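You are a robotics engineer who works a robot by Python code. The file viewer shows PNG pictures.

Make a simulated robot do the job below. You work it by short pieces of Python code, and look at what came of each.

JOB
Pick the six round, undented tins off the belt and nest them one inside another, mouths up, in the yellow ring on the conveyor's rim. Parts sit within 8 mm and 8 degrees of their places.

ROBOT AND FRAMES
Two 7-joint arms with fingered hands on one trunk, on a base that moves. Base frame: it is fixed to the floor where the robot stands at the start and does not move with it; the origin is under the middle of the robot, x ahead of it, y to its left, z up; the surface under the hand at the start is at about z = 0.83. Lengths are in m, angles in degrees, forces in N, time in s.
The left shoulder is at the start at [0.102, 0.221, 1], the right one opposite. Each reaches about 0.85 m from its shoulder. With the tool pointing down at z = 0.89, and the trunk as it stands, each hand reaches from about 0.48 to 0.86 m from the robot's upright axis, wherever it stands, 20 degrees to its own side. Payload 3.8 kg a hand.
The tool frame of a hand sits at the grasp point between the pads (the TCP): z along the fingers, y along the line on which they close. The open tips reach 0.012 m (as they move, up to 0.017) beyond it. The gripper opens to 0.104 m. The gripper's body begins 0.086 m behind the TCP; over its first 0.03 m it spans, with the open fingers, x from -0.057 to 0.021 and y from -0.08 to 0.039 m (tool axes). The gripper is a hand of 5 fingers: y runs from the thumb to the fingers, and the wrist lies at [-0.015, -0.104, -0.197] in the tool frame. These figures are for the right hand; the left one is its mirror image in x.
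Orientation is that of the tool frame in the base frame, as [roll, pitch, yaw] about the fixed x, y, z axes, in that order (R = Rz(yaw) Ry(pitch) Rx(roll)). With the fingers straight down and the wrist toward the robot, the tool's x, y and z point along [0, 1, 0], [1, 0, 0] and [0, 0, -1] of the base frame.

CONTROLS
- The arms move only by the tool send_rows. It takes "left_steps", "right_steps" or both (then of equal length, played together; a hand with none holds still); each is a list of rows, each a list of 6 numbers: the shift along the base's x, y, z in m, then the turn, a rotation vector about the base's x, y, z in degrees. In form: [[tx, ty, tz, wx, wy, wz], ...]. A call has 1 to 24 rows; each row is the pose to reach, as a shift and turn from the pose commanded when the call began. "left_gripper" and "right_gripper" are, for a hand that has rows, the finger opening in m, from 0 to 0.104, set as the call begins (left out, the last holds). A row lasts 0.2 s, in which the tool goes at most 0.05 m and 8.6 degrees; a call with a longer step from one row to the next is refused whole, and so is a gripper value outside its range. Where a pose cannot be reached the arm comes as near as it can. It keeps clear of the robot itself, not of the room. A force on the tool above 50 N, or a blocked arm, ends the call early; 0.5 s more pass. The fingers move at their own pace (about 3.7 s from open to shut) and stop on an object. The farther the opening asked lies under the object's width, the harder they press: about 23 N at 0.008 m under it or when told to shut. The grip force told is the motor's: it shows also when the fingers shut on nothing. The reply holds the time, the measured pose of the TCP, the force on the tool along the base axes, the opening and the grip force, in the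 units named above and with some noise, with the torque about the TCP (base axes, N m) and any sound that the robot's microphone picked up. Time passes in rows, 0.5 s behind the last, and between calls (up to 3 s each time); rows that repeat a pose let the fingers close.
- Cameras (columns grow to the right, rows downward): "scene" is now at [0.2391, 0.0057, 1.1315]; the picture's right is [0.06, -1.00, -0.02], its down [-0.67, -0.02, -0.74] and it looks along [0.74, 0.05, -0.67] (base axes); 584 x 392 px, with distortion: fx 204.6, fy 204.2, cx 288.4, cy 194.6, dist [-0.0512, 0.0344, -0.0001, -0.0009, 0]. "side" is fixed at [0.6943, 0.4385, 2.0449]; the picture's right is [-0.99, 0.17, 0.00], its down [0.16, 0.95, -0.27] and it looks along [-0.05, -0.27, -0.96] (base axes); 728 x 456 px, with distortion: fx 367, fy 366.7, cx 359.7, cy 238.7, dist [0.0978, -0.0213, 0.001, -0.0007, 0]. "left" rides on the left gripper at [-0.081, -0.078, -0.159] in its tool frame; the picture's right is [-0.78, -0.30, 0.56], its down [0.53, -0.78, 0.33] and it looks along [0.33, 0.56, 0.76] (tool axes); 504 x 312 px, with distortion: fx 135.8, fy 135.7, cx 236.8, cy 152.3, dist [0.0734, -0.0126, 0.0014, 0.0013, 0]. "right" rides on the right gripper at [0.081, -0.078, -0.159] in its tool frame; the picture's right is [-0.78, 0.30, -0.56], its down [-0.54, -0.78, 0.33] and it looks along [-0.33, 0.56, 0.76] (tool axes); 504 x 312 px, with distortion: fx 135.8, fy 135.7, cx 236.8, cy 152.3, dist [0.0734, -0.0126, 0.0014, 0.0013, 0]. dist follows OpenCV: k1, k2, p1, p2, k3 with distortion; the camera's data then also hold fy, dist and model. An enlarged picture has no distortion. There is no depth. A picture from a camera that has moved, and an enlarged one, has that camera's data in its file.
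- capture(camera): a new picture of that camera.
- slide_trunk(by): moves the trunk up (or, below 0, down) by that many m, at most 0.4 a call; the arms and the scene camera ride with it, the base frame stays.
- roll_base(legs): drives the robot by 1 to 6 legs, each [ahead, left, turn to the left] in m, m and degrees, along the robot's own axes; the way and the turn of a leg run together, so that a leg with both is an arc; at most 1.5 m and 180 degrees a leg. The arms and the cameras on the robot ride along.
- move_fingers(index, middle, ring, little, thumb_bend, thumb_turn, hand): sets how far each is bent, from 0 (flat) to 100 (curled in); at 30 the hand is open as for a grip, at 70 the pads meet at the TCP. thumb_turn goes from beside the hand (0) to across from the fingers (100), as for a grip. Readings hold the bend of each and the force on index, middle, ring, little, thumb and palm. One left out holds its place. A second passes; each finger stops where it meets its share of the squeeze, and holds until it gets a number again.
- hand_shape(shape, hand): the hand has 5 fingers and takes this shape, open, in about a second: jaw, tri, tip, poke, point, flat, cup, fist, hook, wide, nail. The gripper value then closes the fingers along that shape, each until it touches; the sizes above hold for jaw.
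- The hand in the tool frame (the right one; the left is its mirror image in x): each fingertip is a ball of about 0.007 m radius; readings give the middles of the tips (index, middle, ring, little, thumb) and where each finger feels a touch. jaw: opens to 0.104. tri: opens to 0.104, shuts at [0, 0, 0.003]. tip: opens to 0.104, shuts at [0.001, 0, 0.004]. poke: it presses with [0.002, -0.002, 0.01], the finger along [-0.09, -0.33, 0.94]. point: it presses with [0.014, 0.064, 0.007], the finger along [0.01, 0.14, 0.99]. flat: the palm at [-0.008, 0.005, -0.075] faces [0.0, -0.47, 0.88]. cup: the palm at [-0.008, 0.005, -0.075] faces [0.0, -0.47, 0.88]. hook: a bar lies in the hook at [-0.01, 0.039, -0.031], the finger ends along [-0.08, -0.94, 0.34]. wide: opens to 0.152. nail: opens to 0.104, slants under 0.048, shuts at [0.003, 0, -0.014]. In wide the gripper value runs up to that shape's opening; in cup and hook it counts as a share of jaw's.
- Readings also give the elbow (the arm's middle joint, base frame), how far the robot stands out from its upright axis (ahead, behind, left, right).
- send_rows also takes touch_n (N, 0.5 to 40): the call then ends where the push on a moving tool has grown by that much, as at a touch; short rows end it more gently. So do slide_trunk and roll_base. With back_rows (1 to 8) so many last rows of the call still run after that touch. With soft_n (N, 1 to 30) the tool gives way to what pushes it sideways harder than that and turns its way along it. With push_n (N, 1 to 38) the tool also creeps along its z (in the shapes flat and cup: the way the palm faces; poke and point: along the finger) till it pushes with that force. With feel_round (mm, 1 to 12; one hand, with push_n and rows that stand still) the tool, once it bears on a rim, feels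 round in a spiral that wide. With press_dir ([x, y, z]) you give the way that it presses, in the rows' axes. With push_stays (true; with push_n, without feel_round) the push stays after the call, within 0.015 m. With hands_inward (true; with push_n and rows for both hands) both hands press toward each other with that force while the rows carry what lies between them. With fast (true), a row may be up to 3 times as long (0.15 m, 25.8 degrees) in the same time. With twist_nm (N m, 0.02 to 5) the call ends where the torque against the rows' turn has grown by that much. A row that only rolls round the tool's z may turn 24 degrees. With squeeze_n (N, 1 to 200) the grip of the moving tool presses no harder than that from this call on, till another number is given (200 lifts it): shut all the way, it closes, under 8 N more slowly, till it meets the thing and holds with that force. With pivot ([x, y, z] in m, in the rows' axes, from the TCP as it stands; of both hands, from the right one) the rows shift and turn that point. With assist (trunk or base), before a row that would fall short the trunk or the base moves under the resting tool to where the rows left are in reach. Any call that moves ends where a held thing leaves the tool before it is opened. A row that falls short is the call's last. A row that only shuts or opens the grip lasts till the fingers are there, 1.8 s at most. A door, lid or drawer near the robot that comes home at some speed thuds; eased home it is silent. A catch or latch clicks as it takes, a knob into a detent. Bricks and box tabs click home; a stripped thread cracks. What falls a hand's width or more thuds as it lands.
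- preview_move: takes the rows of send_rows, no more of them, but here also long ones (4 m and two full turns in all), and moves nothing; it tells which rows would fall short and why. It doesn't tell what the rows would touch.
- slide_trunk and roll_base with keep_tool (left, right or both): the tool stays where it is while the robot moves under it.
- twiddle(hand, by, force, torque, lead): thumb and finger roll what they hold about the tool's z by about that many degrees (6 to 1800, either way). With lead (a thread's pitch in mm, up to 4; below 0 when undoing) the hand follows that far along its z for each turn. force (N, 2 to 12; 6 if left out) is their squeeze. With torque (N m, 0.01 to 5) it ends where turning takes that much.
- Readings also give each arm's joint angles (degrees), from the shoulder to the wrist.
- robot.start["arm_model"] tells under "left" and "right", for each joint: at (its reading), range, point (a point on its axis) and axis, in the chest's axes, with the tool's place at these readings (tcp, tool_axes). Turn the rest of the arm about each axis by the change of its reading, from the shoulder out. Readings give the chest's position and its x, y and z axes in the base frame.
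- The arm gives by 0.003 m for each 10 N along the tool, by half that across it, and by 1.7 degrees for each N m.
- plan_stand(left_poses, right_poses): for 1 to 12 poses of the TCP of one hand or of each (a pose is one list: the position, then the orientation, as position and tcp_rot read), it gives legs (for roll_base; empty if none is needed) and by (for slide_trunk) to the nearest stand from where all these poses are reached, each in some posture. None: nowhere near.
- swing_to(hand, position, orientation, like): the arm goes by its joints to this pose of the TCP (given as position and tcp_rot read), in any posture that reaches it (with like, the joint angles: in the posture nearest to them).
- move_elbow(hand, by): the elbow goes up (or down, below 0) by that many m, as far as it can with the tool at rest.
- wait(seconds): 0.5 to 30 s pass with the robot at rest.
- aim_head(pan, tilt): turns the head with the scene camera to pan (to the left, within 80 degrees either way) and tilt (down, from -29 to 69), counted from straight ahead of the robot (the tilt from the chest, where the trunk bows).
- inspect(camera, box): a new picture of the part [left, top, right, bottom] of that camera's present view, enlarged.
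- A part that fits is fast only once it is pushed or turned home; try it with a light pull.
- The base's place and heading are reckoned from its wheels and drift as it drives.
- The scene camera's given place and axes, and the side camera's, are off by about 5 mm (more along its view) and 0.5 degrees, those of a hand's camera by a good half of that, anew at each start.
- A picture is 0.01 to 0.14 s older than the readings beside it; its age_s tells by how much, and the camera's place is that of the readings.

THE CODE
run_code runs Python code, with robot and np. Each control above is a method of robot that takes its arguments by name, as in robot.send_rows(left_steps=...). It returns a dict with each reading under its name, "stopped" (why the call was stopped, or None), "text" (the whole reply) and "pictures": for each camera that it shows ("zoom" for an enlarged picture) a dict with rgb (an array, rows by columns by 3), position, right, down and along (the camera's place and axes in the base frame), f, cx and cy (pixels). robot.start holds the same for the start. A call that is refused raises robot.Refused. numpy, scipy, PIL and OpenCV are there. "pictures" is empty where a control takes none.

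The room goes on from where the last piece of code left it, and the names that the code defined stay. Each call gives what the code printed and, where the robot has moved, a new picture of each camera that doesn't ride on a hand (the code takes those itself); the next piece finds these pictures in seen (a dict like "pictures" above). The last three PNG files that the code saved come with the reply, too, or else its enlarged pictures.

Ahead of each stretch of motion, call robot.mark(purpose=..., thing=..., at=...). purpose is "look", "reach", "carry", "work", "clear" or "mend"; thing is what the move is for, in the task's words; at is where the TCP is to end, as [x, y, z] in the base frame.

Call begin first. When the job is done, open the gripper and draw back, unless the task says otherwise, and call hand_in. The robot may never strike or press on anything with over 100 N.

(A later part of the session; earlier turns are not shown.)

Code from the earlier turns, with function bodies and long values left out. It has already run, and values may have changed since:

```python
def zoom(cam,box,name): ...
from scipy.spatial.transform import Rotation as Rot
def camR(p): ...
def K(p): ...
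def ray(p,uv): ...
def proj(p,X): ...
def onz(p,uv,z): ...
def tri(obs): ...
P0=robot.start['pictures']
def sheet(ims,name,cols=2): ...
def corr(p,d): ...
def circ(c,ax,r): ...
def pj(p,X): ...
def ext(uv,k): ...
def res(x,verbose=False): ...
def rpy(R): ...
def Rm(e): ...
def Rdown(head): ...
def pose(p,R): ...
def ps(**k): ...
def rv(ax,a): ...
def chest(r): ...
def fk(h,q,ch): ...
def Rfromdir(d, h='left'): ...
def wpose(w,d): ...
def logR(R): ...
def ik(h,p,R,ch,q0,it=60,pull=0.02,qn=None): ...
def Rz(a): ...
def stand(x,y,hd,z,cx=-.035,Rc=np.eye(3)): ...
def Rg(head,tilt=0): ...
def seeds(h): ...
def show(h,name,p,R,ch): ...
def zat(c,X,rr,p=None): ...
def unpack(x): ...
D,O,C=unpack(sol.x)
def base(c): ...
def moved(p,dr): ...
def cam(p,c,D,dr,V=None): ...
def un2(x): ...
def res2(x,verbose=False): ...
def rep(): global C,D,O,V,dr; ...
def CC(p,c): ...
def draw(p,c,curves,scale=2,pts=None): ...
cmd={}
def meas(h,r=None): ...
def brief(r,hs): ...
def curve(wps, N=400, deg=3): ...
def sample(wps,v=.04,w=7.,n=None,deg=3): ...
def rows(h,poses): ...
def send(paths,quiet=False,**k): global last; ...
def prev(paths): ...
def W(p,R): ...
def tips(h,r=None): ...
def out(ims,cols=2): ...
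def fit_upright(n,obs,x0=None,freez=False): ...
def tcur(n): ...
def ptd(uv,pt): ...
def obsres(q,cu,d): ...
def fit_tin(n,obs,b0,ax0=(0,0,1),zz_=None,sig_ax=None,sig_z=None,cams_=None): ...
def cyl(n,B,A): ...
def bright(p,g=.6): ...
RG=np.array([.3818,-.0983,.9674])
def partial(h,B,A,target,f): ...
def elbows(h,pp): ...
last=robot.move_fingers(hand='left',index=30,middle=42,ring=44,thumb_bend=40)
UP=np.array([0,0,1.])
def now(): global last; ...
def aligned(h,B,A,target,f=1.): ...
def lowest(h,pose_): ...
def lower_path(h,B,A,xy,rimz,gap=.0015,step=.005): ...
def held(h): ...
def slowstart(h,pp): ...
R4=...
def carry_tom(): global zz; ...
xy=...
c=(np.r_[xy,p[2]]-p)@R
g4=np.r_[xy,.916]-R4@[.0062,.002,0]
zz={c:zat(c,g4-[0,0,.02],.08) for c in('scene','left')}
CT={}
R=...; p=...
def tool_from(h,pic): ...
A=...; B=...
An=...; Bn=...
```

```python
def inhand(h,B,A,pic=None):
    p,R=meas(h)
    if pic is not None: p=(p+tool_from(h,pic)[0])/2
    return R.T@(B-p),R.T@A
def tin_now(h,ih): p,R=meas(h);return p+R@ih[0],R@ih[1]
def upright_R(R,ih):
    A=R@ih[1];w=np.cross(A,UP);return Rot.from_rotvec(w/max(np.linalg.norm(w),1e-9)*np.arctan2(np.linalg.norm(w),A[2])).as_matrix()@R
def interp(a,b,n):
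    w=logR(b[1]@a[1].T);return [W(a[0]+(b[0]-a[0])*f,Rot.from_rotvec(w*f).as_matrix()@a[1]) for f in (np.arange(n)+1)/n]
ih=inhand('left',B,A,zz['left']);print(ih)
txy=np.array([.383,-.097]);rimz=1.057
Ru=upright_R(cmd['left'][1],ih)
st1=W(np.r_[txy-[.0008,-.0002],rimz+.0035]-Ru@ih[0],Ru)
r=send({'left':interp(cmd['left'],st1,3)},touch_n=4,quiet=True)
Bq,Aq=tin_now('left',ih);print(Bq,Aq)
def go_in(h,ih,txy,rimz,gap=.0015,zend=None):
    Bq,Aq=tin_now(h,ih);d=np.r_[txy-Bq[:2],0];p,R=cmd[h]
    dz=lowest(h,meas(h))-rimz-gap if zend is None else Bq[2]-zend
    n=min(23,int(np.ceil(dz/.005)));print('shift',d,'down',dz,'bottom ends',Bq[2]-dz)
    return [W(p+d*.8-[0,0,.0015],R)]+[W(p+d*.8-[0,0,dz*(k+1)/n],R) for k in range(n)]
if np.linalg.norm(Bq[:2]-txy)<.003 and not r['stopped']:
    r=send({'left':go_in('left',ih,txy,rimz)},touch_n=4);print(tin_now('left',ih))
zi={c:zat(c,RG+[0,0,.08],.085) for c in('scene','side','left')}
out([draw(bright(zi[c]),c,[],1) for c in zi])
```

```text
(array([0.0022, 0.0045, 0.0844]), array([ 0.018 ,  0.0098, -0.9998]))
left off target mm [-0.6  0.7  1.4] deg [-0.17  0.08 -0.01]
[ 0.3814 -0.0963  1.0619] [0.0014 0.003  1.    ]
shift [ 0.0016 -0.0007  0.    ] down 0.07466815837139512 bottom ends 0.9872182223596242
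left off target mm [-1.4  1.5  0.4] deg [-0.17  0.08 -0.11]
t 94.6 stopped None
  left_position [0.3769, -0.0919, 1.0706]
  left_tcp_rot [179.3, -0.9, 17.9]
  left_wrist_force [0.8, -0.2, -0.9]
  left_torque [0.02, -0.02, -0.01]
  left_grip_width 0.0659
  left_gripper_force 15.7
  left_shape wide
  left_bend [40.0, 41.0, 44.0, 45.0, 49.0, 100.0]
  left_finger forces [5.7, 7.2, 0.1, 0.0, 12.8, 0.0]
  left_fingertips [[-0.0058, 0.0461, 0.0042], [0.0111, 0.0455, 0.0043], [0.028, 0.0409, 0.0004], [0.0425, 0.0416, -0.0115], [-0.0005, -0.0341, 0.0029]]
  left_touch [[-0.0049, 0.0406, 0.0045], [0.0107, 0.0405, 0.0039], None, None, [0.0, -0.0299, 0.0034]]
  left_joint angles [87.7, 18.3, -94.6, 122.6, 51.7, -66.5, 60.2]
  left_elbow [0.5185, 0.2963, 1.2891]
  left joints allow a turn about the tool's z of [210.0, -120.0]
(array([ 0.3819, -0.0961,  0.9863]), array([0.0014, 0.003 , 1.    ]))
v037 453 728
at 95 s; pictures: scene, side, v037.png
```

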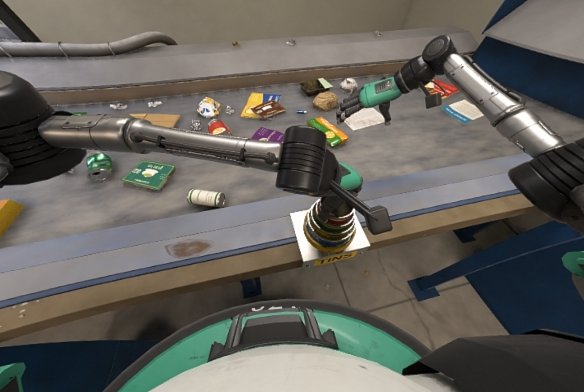

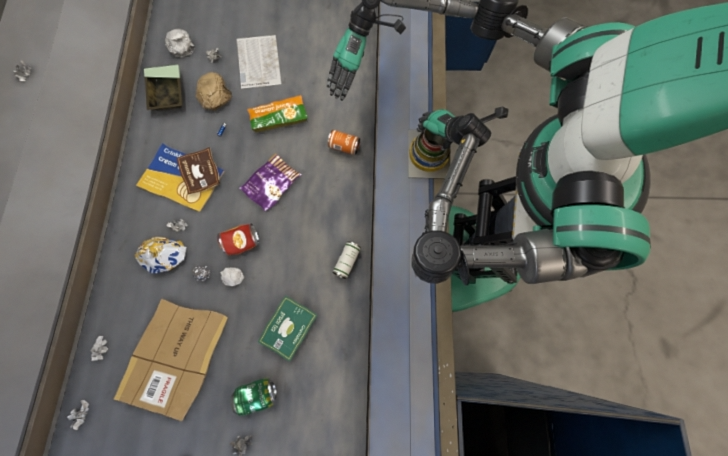

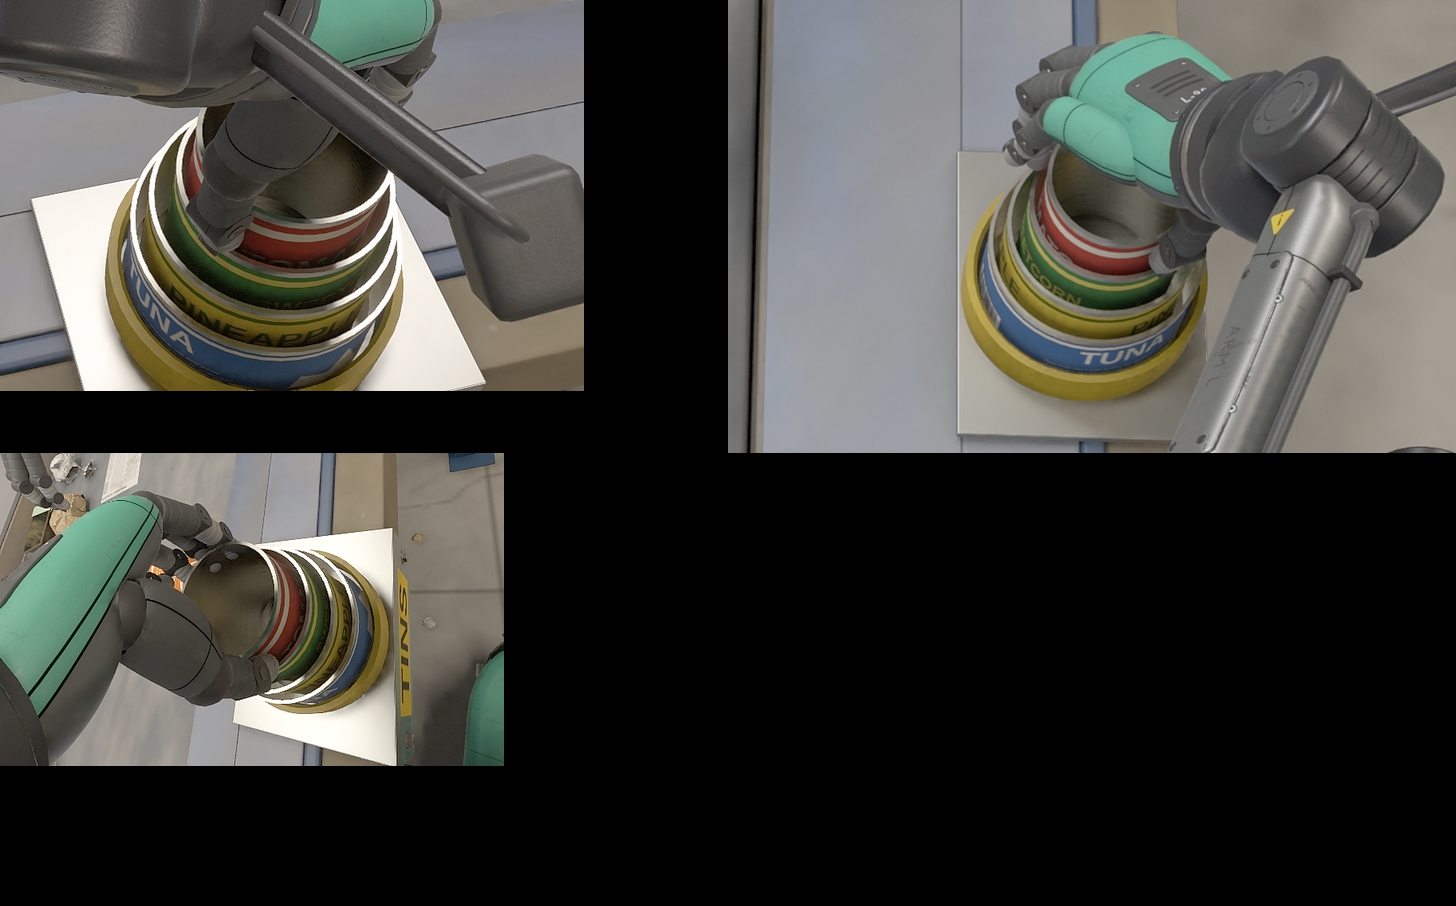

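```python
lp=W([.73,.22,.99],Rg(-34.3,-33))
robot.mark(purpose='clear',thing='fourth tin (tomato)',at=lp[0].tolist())
r=send({'left':[cmd['left']]},left_gripper=.095,quiet=True);print(r['left_finger forces'],r['left_fingertips'])
if max(r['left_finger forces'])<.6:
    p,R=cmd['left']
    wp=[cmd['left'],W(p+[0,0,.07],R),W([.50,.02,1.15],Rg(-58,-8)),W([.68,.18,1.08],Rg(-38,-28)),lp]
    pp=sample(wp,v=.045);print(len(pp));prev({'left':pp+[W([.723,.209,.862],lp[1])]})
    r=send({'left':pp})
    robot.mark(purpose='reach',thing='fifth tin (soup)',at=[.608,-.231,.866])
    last=robot.hand_shape(shape='tri',hand='right');brief(last,['right'])
    zr={c:zat(c,RG+[0,0,.07],.08) for c in('scene','side')}
    zz={c:zat(c,cmd['right'][0]+[0,0,.03],.1) for c in('scene','side')}
    out([draw(bright(zr[c]),c,[],1) for c in zr]+[draw(bright(zz[c]),c,[],1,pts=tips('right')) for c in zz])
```

```text
left off target mm [-1.2  1.5  0.5] deg [-0.17  0.08 -0.11]
[0.0, 0.0, 0.0, 0.0, 0.0, 0.1] [[-0.0053, 0.056, 0.0039], [0.011, 0.055, 0.0048], [0.0278, 0.0554, -0.0002], [0.043, 0.054, -0.0177], [-0.0001, -0.055, 0.0024]]
14
every row is in reach
left fingertips at the last pose, as now bent (base frame): [[0.764, 0.173, 0.863], [0.771, 0.185, 0.854], [0.781, 0.199, 0.848], [0.792, 0.218, 0.854], [0.675, 0.24, 0.86]]
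left off target mm [-1.4  2.4  1.7] deg [-0.01 -0.19 -0.19]
t 99.6 stopped None
  left_position [0.7286, 0.2224, 0.9917]
  left_tcp_rot [179.8, 32.9, 55.4]
  left_wrist_force [0.2, 0.6, -0.6]
  left_torque [-0.02, 0.03, 0.03]
  left_grip_width 0.0951
  left_gripper_force 0.0
  left_shape wide
  left_bend [33.0, 33.0, 34.0, 35.0, 33.0, 97.0]
  left_finger forces [0.1, 0.0, 0.0, 0.0, 0.1, 0.0]
  left_fingertips [[-0.0063, 0.0551, 0.0044], [0.011, 0.055, 0.0048], [0.0278, 0.0554, -0.0002], [0.043, 0.054, -0.0177], [-0.0001, -0.055, 0.0024]]
  left_joint angles [65.4, 67.3, -82.3, 81.5, 125.6, -38.8, -14.4]
  left_elbow [0.4383, 0.5346, 1.248]
  left joints allow a turn about the tool's z of [60.0, -150.0]
t 100.5 stopped None
  right_position [0.6029, -0.341, 1.0686]
  right_tcp_rot [179.7, 14.7, 151.9]
  right_wrist_force [0.2, -1.1, -0.4]
  right_torque [-0.02, 0.0, 0.0]
  right_grip_width 0.1014
  right_gripper_force 0.0
  right_shape tri
  right_bend [32.0, 30.0, 92.0, 93.0, 27.0, 97.0]
  right_finger forces [0.0, 0.0, 0.1, 0.0, 0.1, 0.0]
  right_fingertips [[0.0085, 0.0574, 0.0026], [-0.0095, 0.0588, 0.0038], [-0.0252, -0.0078, -0.0497], [-0.0355, -0.0094, -0.0571], [0.0004, -0.0593, 0.0009]]
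  right_joint angles [66.0, 44.6, -51.7, 61.7, 97.3, -75.3, -79.9]
  right_elbow [0.2076, -0.3276, 1.2274]
v038 453 728
at 101 s; pictures: scene, side, v038.png
```

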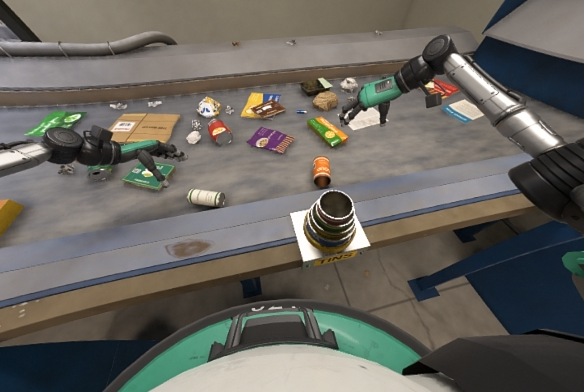

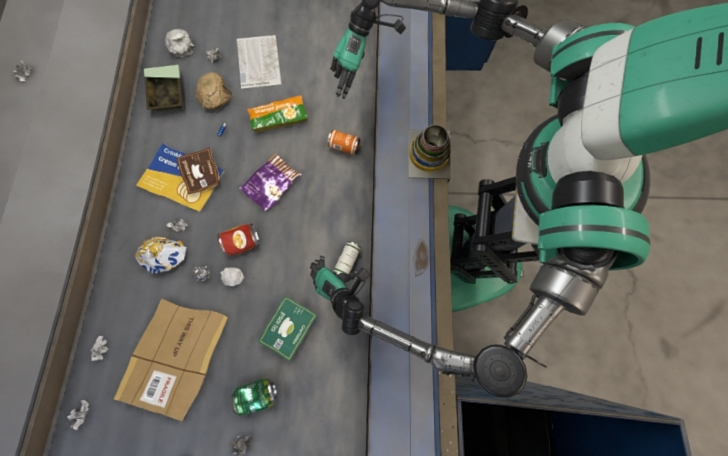

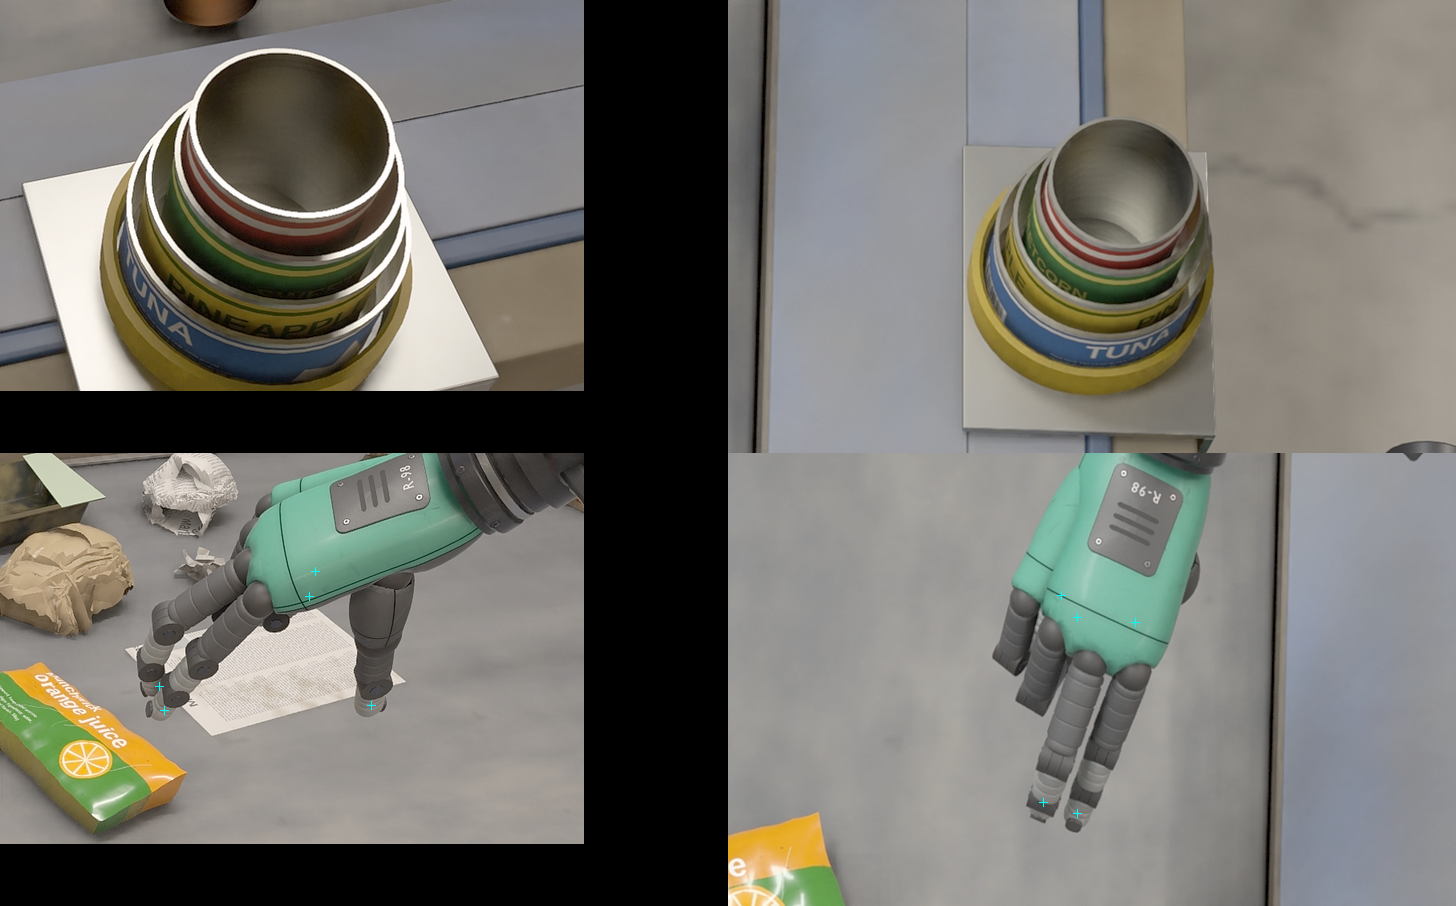

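```python
Bt,At=fit_tin('tom',{('scene',1):dict(l=188,r=396,t=47,b=218),('side',1):dict(l=319,r=469,t=115,b=249)},RG+[0,0,.01],zz_=zr,sig_ax=.05,sig_z=.003)
tdir=C['fl']-C['fr'];tdir/=np.linalg.norm(tdir);ndir=np.cross(tdir,UP);print(ndir)
def line_nz(obs):
    A_=[];b_=[]
    for p,uv in obs:
        d=ray(p,uv);o=p['position'];d2=np.array([d@ndir,d[2]]);nn=np.array([-d2[1],d2[0]])/np.linalg.norm(d2);A_.append(nn);b_.append(nn@[o@ndir,o[2]])
    return np.linalg.lstsq(np.array(A_),np.array(b_),rcond=None)[0]
s_,d_=CC(zr['scene'],'scene'),CC(zr['side'],'side')
seam=line_nz([(s_,(584,85)),(s_,(0,205)),(d_,(239,50))]);inner=line_nz([(s_,(0,82)),(s_,(450,0)),(d_,(48,100))]);print(seam,inner,onz(d_,(37,100),.86)@ndir)
def rimclear(X):
    q=np.array([X@ndir,X[2]]);poly=np.array([[.33,seam[1]],seam,inner+[.004,0],[inner[0]+.006,.832],[1.3,.832]])
    ds=[]
    for a,b in zip(poly[:-1],poly[1:]):
        t=np.clip((q-a)@(b-a)/((b-a)@(b-a)),0,1);ds.append(np.linalg.norm(q-a-t*(b-a)))
    return min(ds)*(1 if q[1]>np.interp(q[0],poly[:,0],poly[:,1]) else -1)
# camera body: triangulate its middle
sc_=CC(seen['scene'],'scene');
o=O['soup'];u=o['ax'];hd_s=np.degrees(np.arctan2(u[1],u[0]))-90;mouth=o['b']+u*o['h']
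for al in(20,25,30,35):
  for be in(0,10,18):
    R=rv(u,np.radians(be))@Rg(hd_s,-al)
    p=mouth-u*.013-R@[0,0,.004]
    f=lambda v:p+R@np.array(v)
    q,e,pts=ik('right',p,R,chest(last),last['right_joint angles'],pull=0)
    print(al,be,'cam %.3f wrist %.3f cuff %.3f'%(rimclear(f([.086,-.086,-.17])),rimclear(f([-.015,-.104,-.197])),rimclear(f([-.015,-.06,-.138]))),'thumb %.3f index %.3f'%(rimclear(f([0,-.048,.003])),rimclear(f([.008,.048,.004]))),'yz',R[2,1].round(2),q.round(),pts[3].round(2))
zc_=zat('scene',cmd['right'][0]+cmd['right'][1]@[.05,-.08,-.17],.08);zd_=zat('side',cmd['left'][0]+cmd['left'][1]@[-.04,-.08,-.17],.09)
pr_,Rr_=meas('right');pl_,Rl_=meas('left')
out([draw(bright(zc_),'scene',[circ(pr_+Rr_@[.086,-.086,-.17],zc_['position']-pr_,.025),circ(pr_+Rr_@[-.015,-.104,-.197],zc_['position']-pr_,.05)],1),draw(bright(zd_),'side',[circ(pl_+Rl_@[-.086,-.086,-.17],UP,.025),circ(pl_+Rl_@[.015,-.104,-.197],UP,.05)],1)])
```

```text
tom bottom [ 0.3842 -0.0961  0.981 ] top [ 0.3842 -0.0961  1.0776] axis [-0.  0.  1.] res [ 2.  -0.   0.2 -1.3  0.5 -0.   2.   0.7  0.  -0.   1.2] sd [0.3 0.5 0.6] [0.1 0. ]
[ 0.9778 -0.2095  0.    ]
[0.4568 0.9595] [0.5616 0.9059] 0.5670262450895606
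20 0 cam 0.046 wrist 0.134 cuff 0.098 thumb 0.032 index 0.029 yz 0.0 [ 46.  38. -58.  68.  89. -46. -81.] [ 0.19 -0.29  1.14]
20 10 cam 0.060 wrist 0.151 cuff 0.108 thumb 0.041 index 0.020 yz -0.17 [ 50.  37. -64.  70.  76. -49. -69.] [ 0.21 -0.29  1.15]
20 18 cam 0.069 wrist 0.162 cuff 0.114 thumb 0.047 index 0.014 yz -0.31 [ 54.  34. -69.  70.  68. -53. -62.] [ 0.22 -0.28  1.16]
25 0 cam 0.029 wrist 0.122 cuff 0.089 thumb 0.032 index 0.028 yz 0.0 [ 43.  40. -58.  72.  86. -41. -81.] [ 0.18 -0.29  1.14]
25 10 cam 0.044 wrist 0.139 cuff 0.100 thumb 0.041 index 0.020 yz -0.17 [ 48.  39. -65.  74.  73. -44. -68.] [ 0.19 -0.29  1.15]
25 18 cam 0.053 wrist 0.150 cuff 0.105 thumb 0.047 index 0.013 yz -0.31 [ 52.  37. -69.  75.  64. -49. -60.] [ 0.21 -0.29  1.16]
30 0 cam 0.013 wrist 0.108 cuff 0.080 thumb 0.032 index 0.027 yz 0.0 [ 41.  42. -58.  76.  83. -36. -81.] [ 0.16 -0.3   1.14]
30 10 cam 0.027 wrist 0.126 cuff 0.091 thumb 0.041 index 0.019 yz -0.17 [ 46.  41. -64.  78.  68. -40. -67.] [ 0.18 -0.3   1.15]
30 18 cam 0.036 wrist 0.137 cuff 0.096 thumb 0.047 index 0.013 yz -0.31 [ 50.  39. -69.  78.  59. -45. -59.] [ 0.2  -0.29  1.15]
35 0 cam -0.003 wrist 0.094 cuff 0.071 thumb 0.032 index 0.027 yz 0.0 [ 38.  43. -58.  79.  80. -30. -81.] [ 0.15 -0.3   1.13]
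35 10 cam 0.011 wrist 0.112 cuff 0.081 thumb 0.041 index 0.019 yz -0.17 [ 44.  42. -64.  81.  63. -35. -65.] [ 0.17 -0.3   1.14]
35 18 cam 0.020 wrist 0.123 cuff 0.087 thumb 0.047 index 0.012 yz -0.31 [ 47.  40. -68.  82.  53. -41. -57.] [ 0.19 -0.3   1.15]
v039 453 728
at 101 s; pictures: v039.png
```

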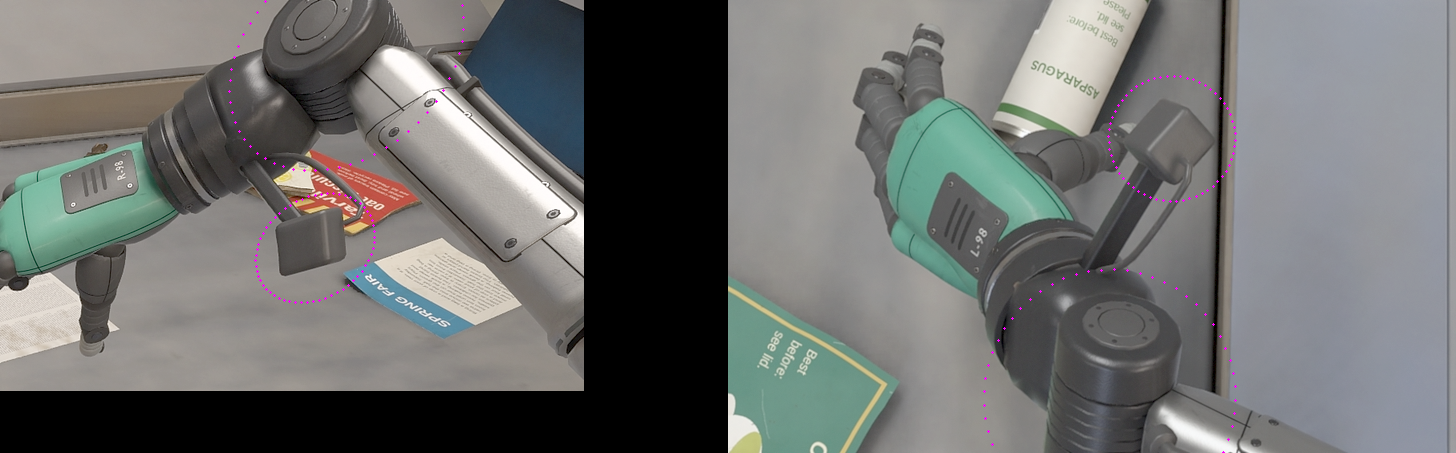

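```python
Rs=rv(u,np.radians(9))@Rg(hd_s,-25);gs=mouth-u*.0145-Rs@[0,.001,.004];print(gs)
robot.mark(purpose='reach',thing='fifth tin (soup)',at=gs.tolist())
pp=sample([cmd['right'],W(gs+[0,-.02,.13],Rs),W(gs+[0,0,.09],Rs),W(gs+[0,0,.055],Rs)],v=.035);prev({'right':pp+[W(gs,Rs)]})
r=send({'right':pp},right_gripper=.086)
zz={c:zat(c,O['soup']['b']+u*.06+[0,0,.01],.07) for c in('scene','right','side')}
out([draw(zz[c],c,tcur('soup'),1.3,pts=tips('right')) for c in zz])
```

```text
[ 0.6058 -0.2305  0.8672]
every row is in reach
right fingertips at the last pose, as now bent (base frame): [[0.628, -0.178, 0.852], [0.644, -0.183, 0.858], [0.61, -0.23, 0.923], [0.616, -0.233, 0.934], [0.581, -0.283, 0.875]]
right off target mm [2.7 2.2 0.1] deg [0.49 0.19 0.03]
t 102.7 stopped None
  right_position [0.6085, -0.2283, 0.9223]
  right_tcp_rot [-170.5, 24.3, 156.2]
  right_wrist_force [0.2, 0.1, 1.0]
  right_torque [0.02, -0.01, 0.01]
  right_grip_width 0.0872
  right_gripper_force 0.0
  right_shape tri
  right_bend [37.0, 37.0, 95.0, 96.0, 36.0, 98.0]
  right_finger forces [0.0, 0.0, 0.0, 0.0, 0.0, 0.0]
  right_fingertips [[0.0085, 0.05, 0.0047], [-0.0095, 0.0498, 0.0038], [-0.0249, -0.0075, -0.0551], [-0.0363, -0.0085, -0.0615], [-0.0008, -0.0506, 0.0025]]
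  right_joint angles [51.5, 42.3, -62.7, 80.8, 74.0, -49.6, -64.4]
  right_elbow [0.1884, -0.3084, 1.1679]
  right joints allow a turn about the tool's z of [250.0, -130.0]
v040 589 946
at 103 s; pictures: scene, side, v040.png
```

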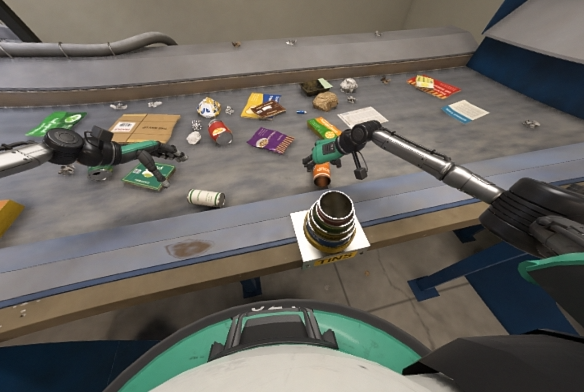

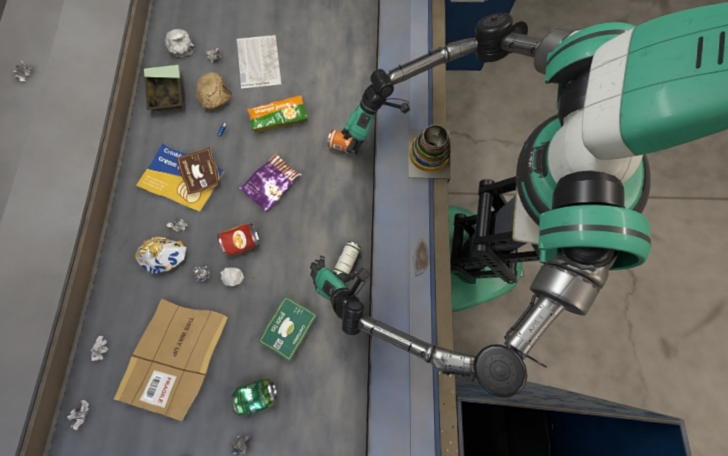

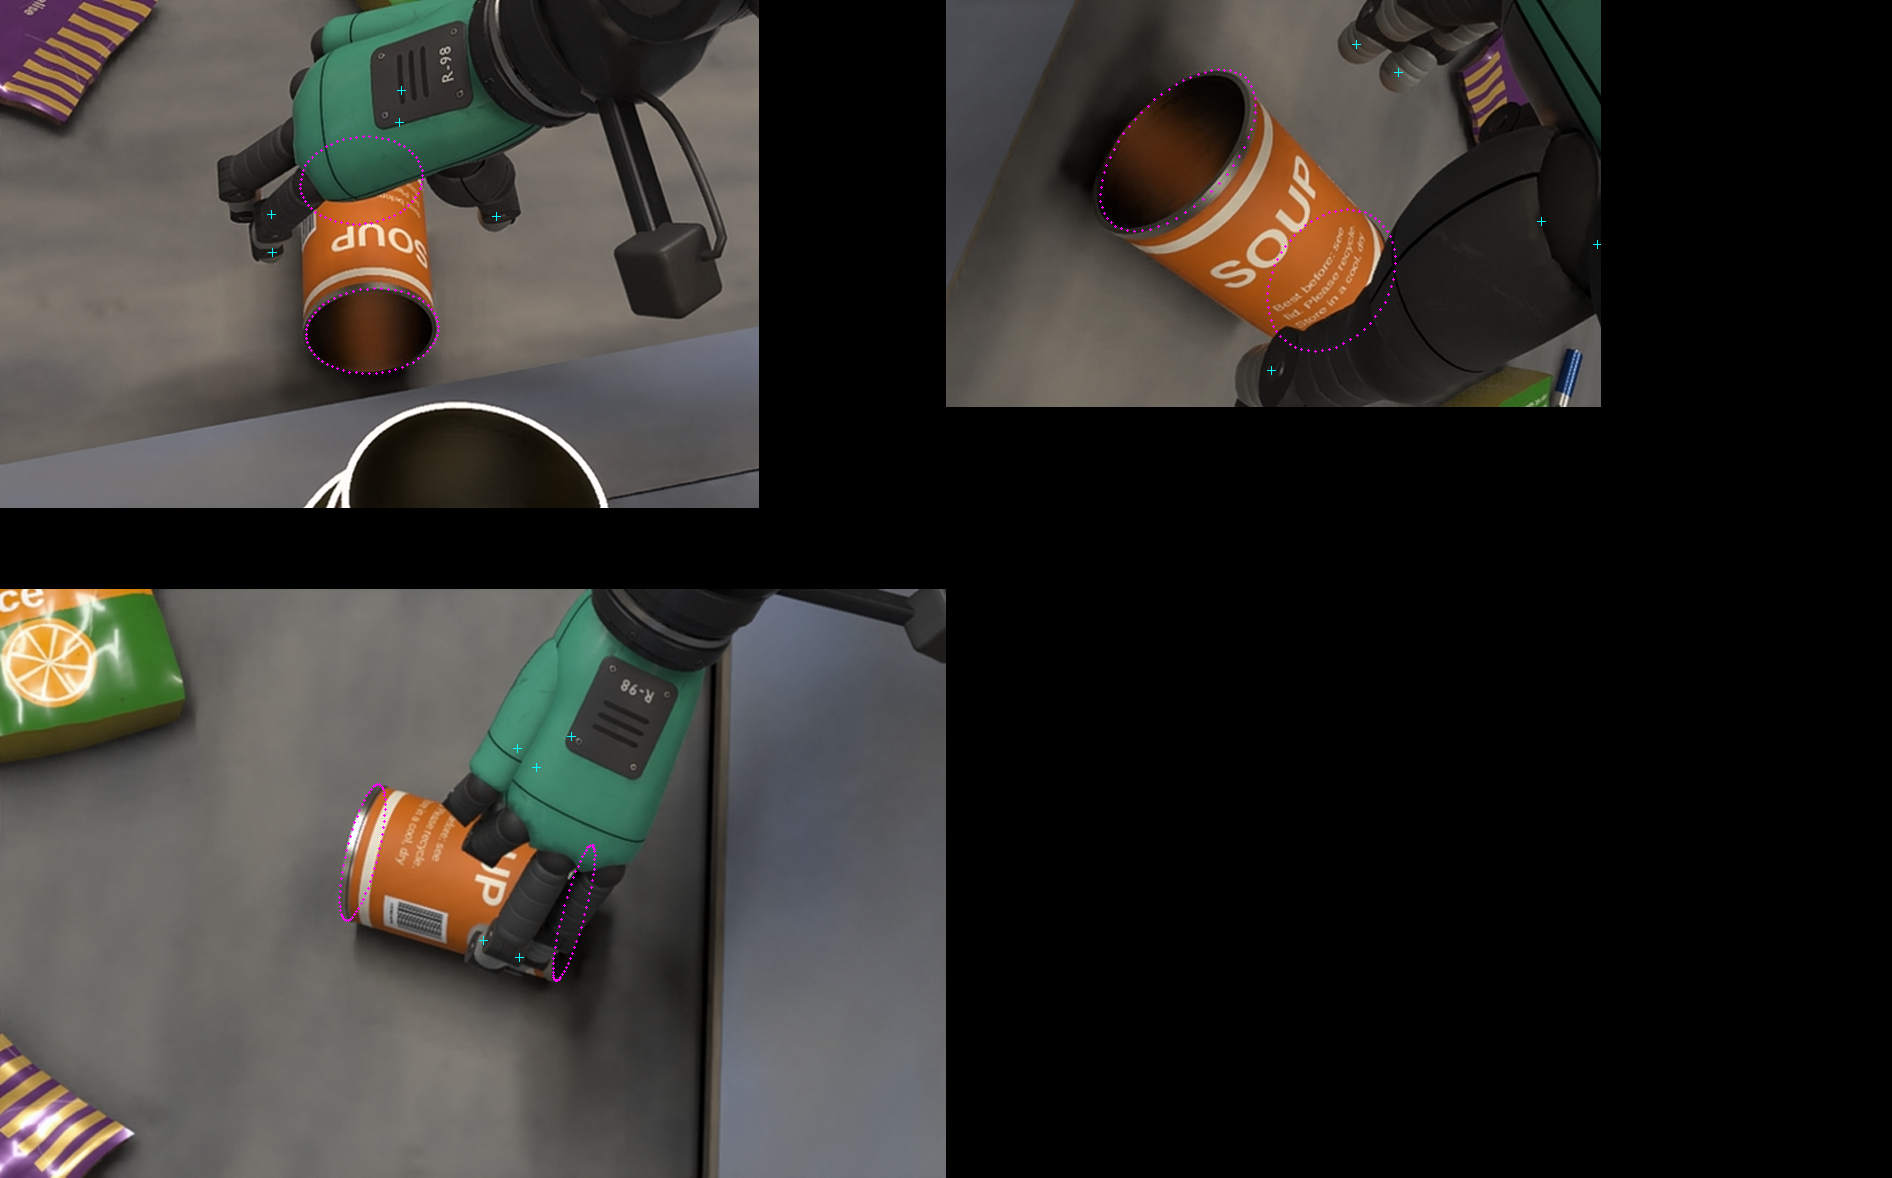

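```python
gs2=gs+[-.001,-.0005,0]
r=send({'right':interp(cmd['right'],W(gs2,Rs),8)},touch_n=5)
zz={c:zat(c,O['soup']['b']+u*.07+[0,0,.005],.07) for c in('scene','right','side')}
out([draw(zz[c],c,tcur('soup'),1.1,pts=tips('right')) for c in zz])
F=np.array([u,np.cross(UP,u),UP]).T;print((tips('right')-mouth)@F)
```

```text
right off target mm [ 2.7  0.7 -1.4] deg [0.49 0.19 0.03]
t 105.4 stopped None
  right_position [0.6075, -0.2303, 0.8658]
  right_tcp_rot [-170.5, 24.3, 156.2]
  right_wrist_force [-0.2, 0.6, 1.1]
  right_torque [0.01, 0.02, -0.02]
  right_grip_width 0.0872
  right_gripper_force 0.0
  right_shape tri
  right_bend [37.0, 37.0, 95.0, 96.0, 36.0, 98.0]
  right_finger forces [0.0, 0.0, 0.0, 0.0, 0.0, 0.0]
  right_fingertips [[0.0085, 0.05, 0.0047], [-0.0095, 0.0498, 0.0038], [-0.0249, -0.0075, -0.0551], [-0.0363, -0.0085, -0.0615], [-0.0008, -0.0506, 0.0025]]
  right_joint angles [47.7, 38.4, -63.3, 73.0, 74.6, -44.3, -70.4]
  right_elbow [0.1941, -0.2905, 1.1481]
  right joints allow a turn about the tool's z of [140.0, -100.0]
v041 498 801
[[-0.0084 -0.0488 -0.0129]
 [-0.0244 -0.0499 -0.0047]
 [-0.0139 -0.0023  0.0632]
 [-0.0216 -0.0029  0.0738]
 [-0.0161  0.0497  0.008 ]]
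at 105 s; pictures: scene, side, v041.png
```

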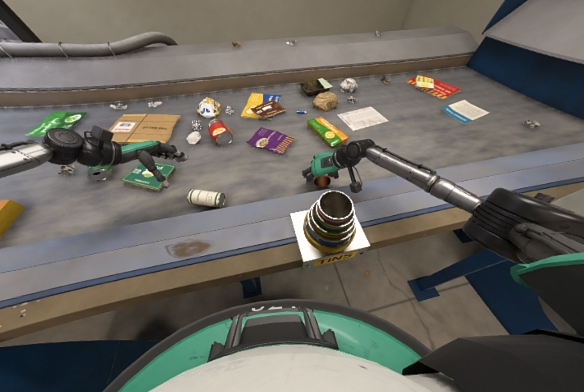

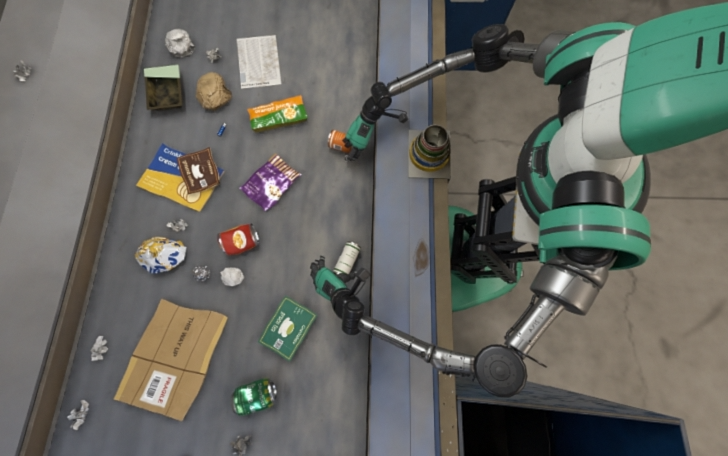

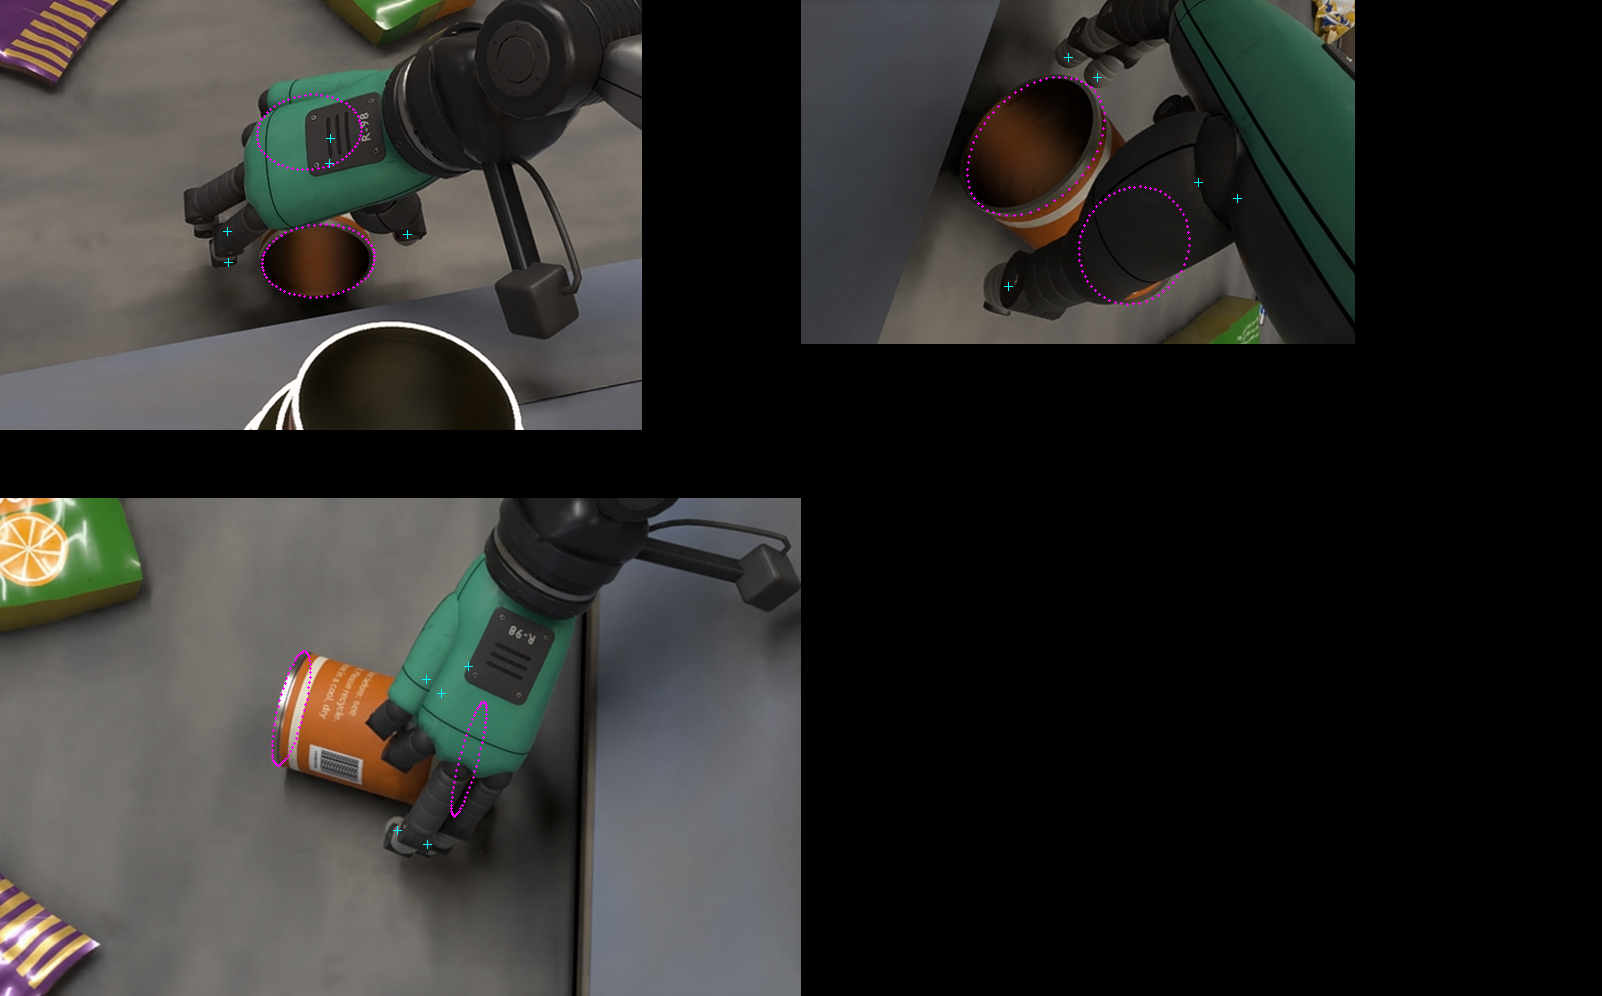

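```python
r=send({'right':[cmd['right']]},right_gripper=.042,squeeze_n=18)
z0=zat('right',O['soup']['b']+u*.07+[0,0,.005],.07)
ims=[draw(z0,'right',tcur('soup'),1,pts=tips('right'))]
if held('right'):
    ih=inhand('right',O['soup']['b'],u,z0)
    robot.mark(purpose='carry',thing='fifth tin (soup)',at=[.384,-.096,1.095])
    r=send({'right':[W(gs2+[0,0,z],Rs) for z in (.003,.010,.02,.034)]})
    Bq,Aq=tin_now('right',ih)
    zz={c:zat(c,Bq+Aq*.06,.07) for c in('scene','right','side')}
    ims+=[draw(zz[c],c,cyl('soup',Bq,Aq),1,pts=tips('right')) for c in zz]
out(ims)
```

```text
right off target mm [ 3.1  0.8 -1.1] deg [ 0.33  0.04 -0.01]
t 107.0 stopped None
  right_position [0.6079, -0.2302, 0.8661]
  right_tcp_rot [-170.4, 24.5, 156.2]
  right_wrist_force [-0.6, 0.4, 0.2]
  right_mean force [-0.2, -0.1, 0.19]
  right_torque [0.0, -0.03, -0.05]
  right_grip_width 0.0551
  right_gripper_force 17.6
  right_shape tri
  right_bend [49.0, 50.0, 99.0, 100.0, 48.0, 100.0]
  right_finger forces [8.7, 8.7, 0.0, 0.0, 16.8, 0.0]
  right_fingertips [[0.0085, 0.0338, 0.0038], [-0.0083, 0.033, 0.0041], [-0.0243, -0.0063, -0.0611], [-0.0362, -0.0081, -0.067], [0.0, -0.0383, 0.0032]]
  right_touch [[0.0094, 0.0303, 0.0036], [-0.0079, 0.0292, 0.0038], None, None, [0.0011, -0.0339, 0.0045]]
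  right_joint angles [47.8, 38.4, -63.3, 73.0, 74.5, -44.3, -70.3]
  right_elbow [0.1941, -0.2905, 1.1481]
  right joints allow a turn about the tool's z of [140.0, -100.0]
right off target mm [ 3.  -1.  -2.3] deg [0.41 0.01 0.03]
t 108.3 stopped None
  right_position [0.6078, -0.232, 0.8989]
  right_tcp_rot [-170.5, 24.5, 156.2]
  right_wrist_force [-0.3, -0.5, -0.8]
  right_torque [-0.03, 0.01, -0.04]
  right_grip_width 0.0548
  right_gripper_force 18.3
  right_shape tri
  right_bend [49.0, 50.0, 100.0, 100.0, 48.0, 100.0]
  right_finger forces [8.8, 8.3, 0.1, 0.0, 16.8, 0.0]
  right_fingertips [[0.0085, 0.0338, 0.0038], [-0.0083, 0.033, 0.0041], [-0.024, -0.0044, -0.0656], [-0.037, -0.006, -0.0697], [0.0, -0.0383, 0.0032]]
  right_touch [[0.0089, 0.0302, 0.0039], [-0.0077, 0.0278, 0.0045], None, None, [0.0006, -0.0322, 0.0046]]
  right_joint angles [49.5, 40.8, -62.3, 77.7, 73.9, -47.8, -67.1]
  right_elbow [0.1884, -0.3004, 1.1613]
  right joints allow a turn about the tool's z of [170.0, -130.0]
v042 453 728
at 108 s; pictures: scene, side, v042.png
```

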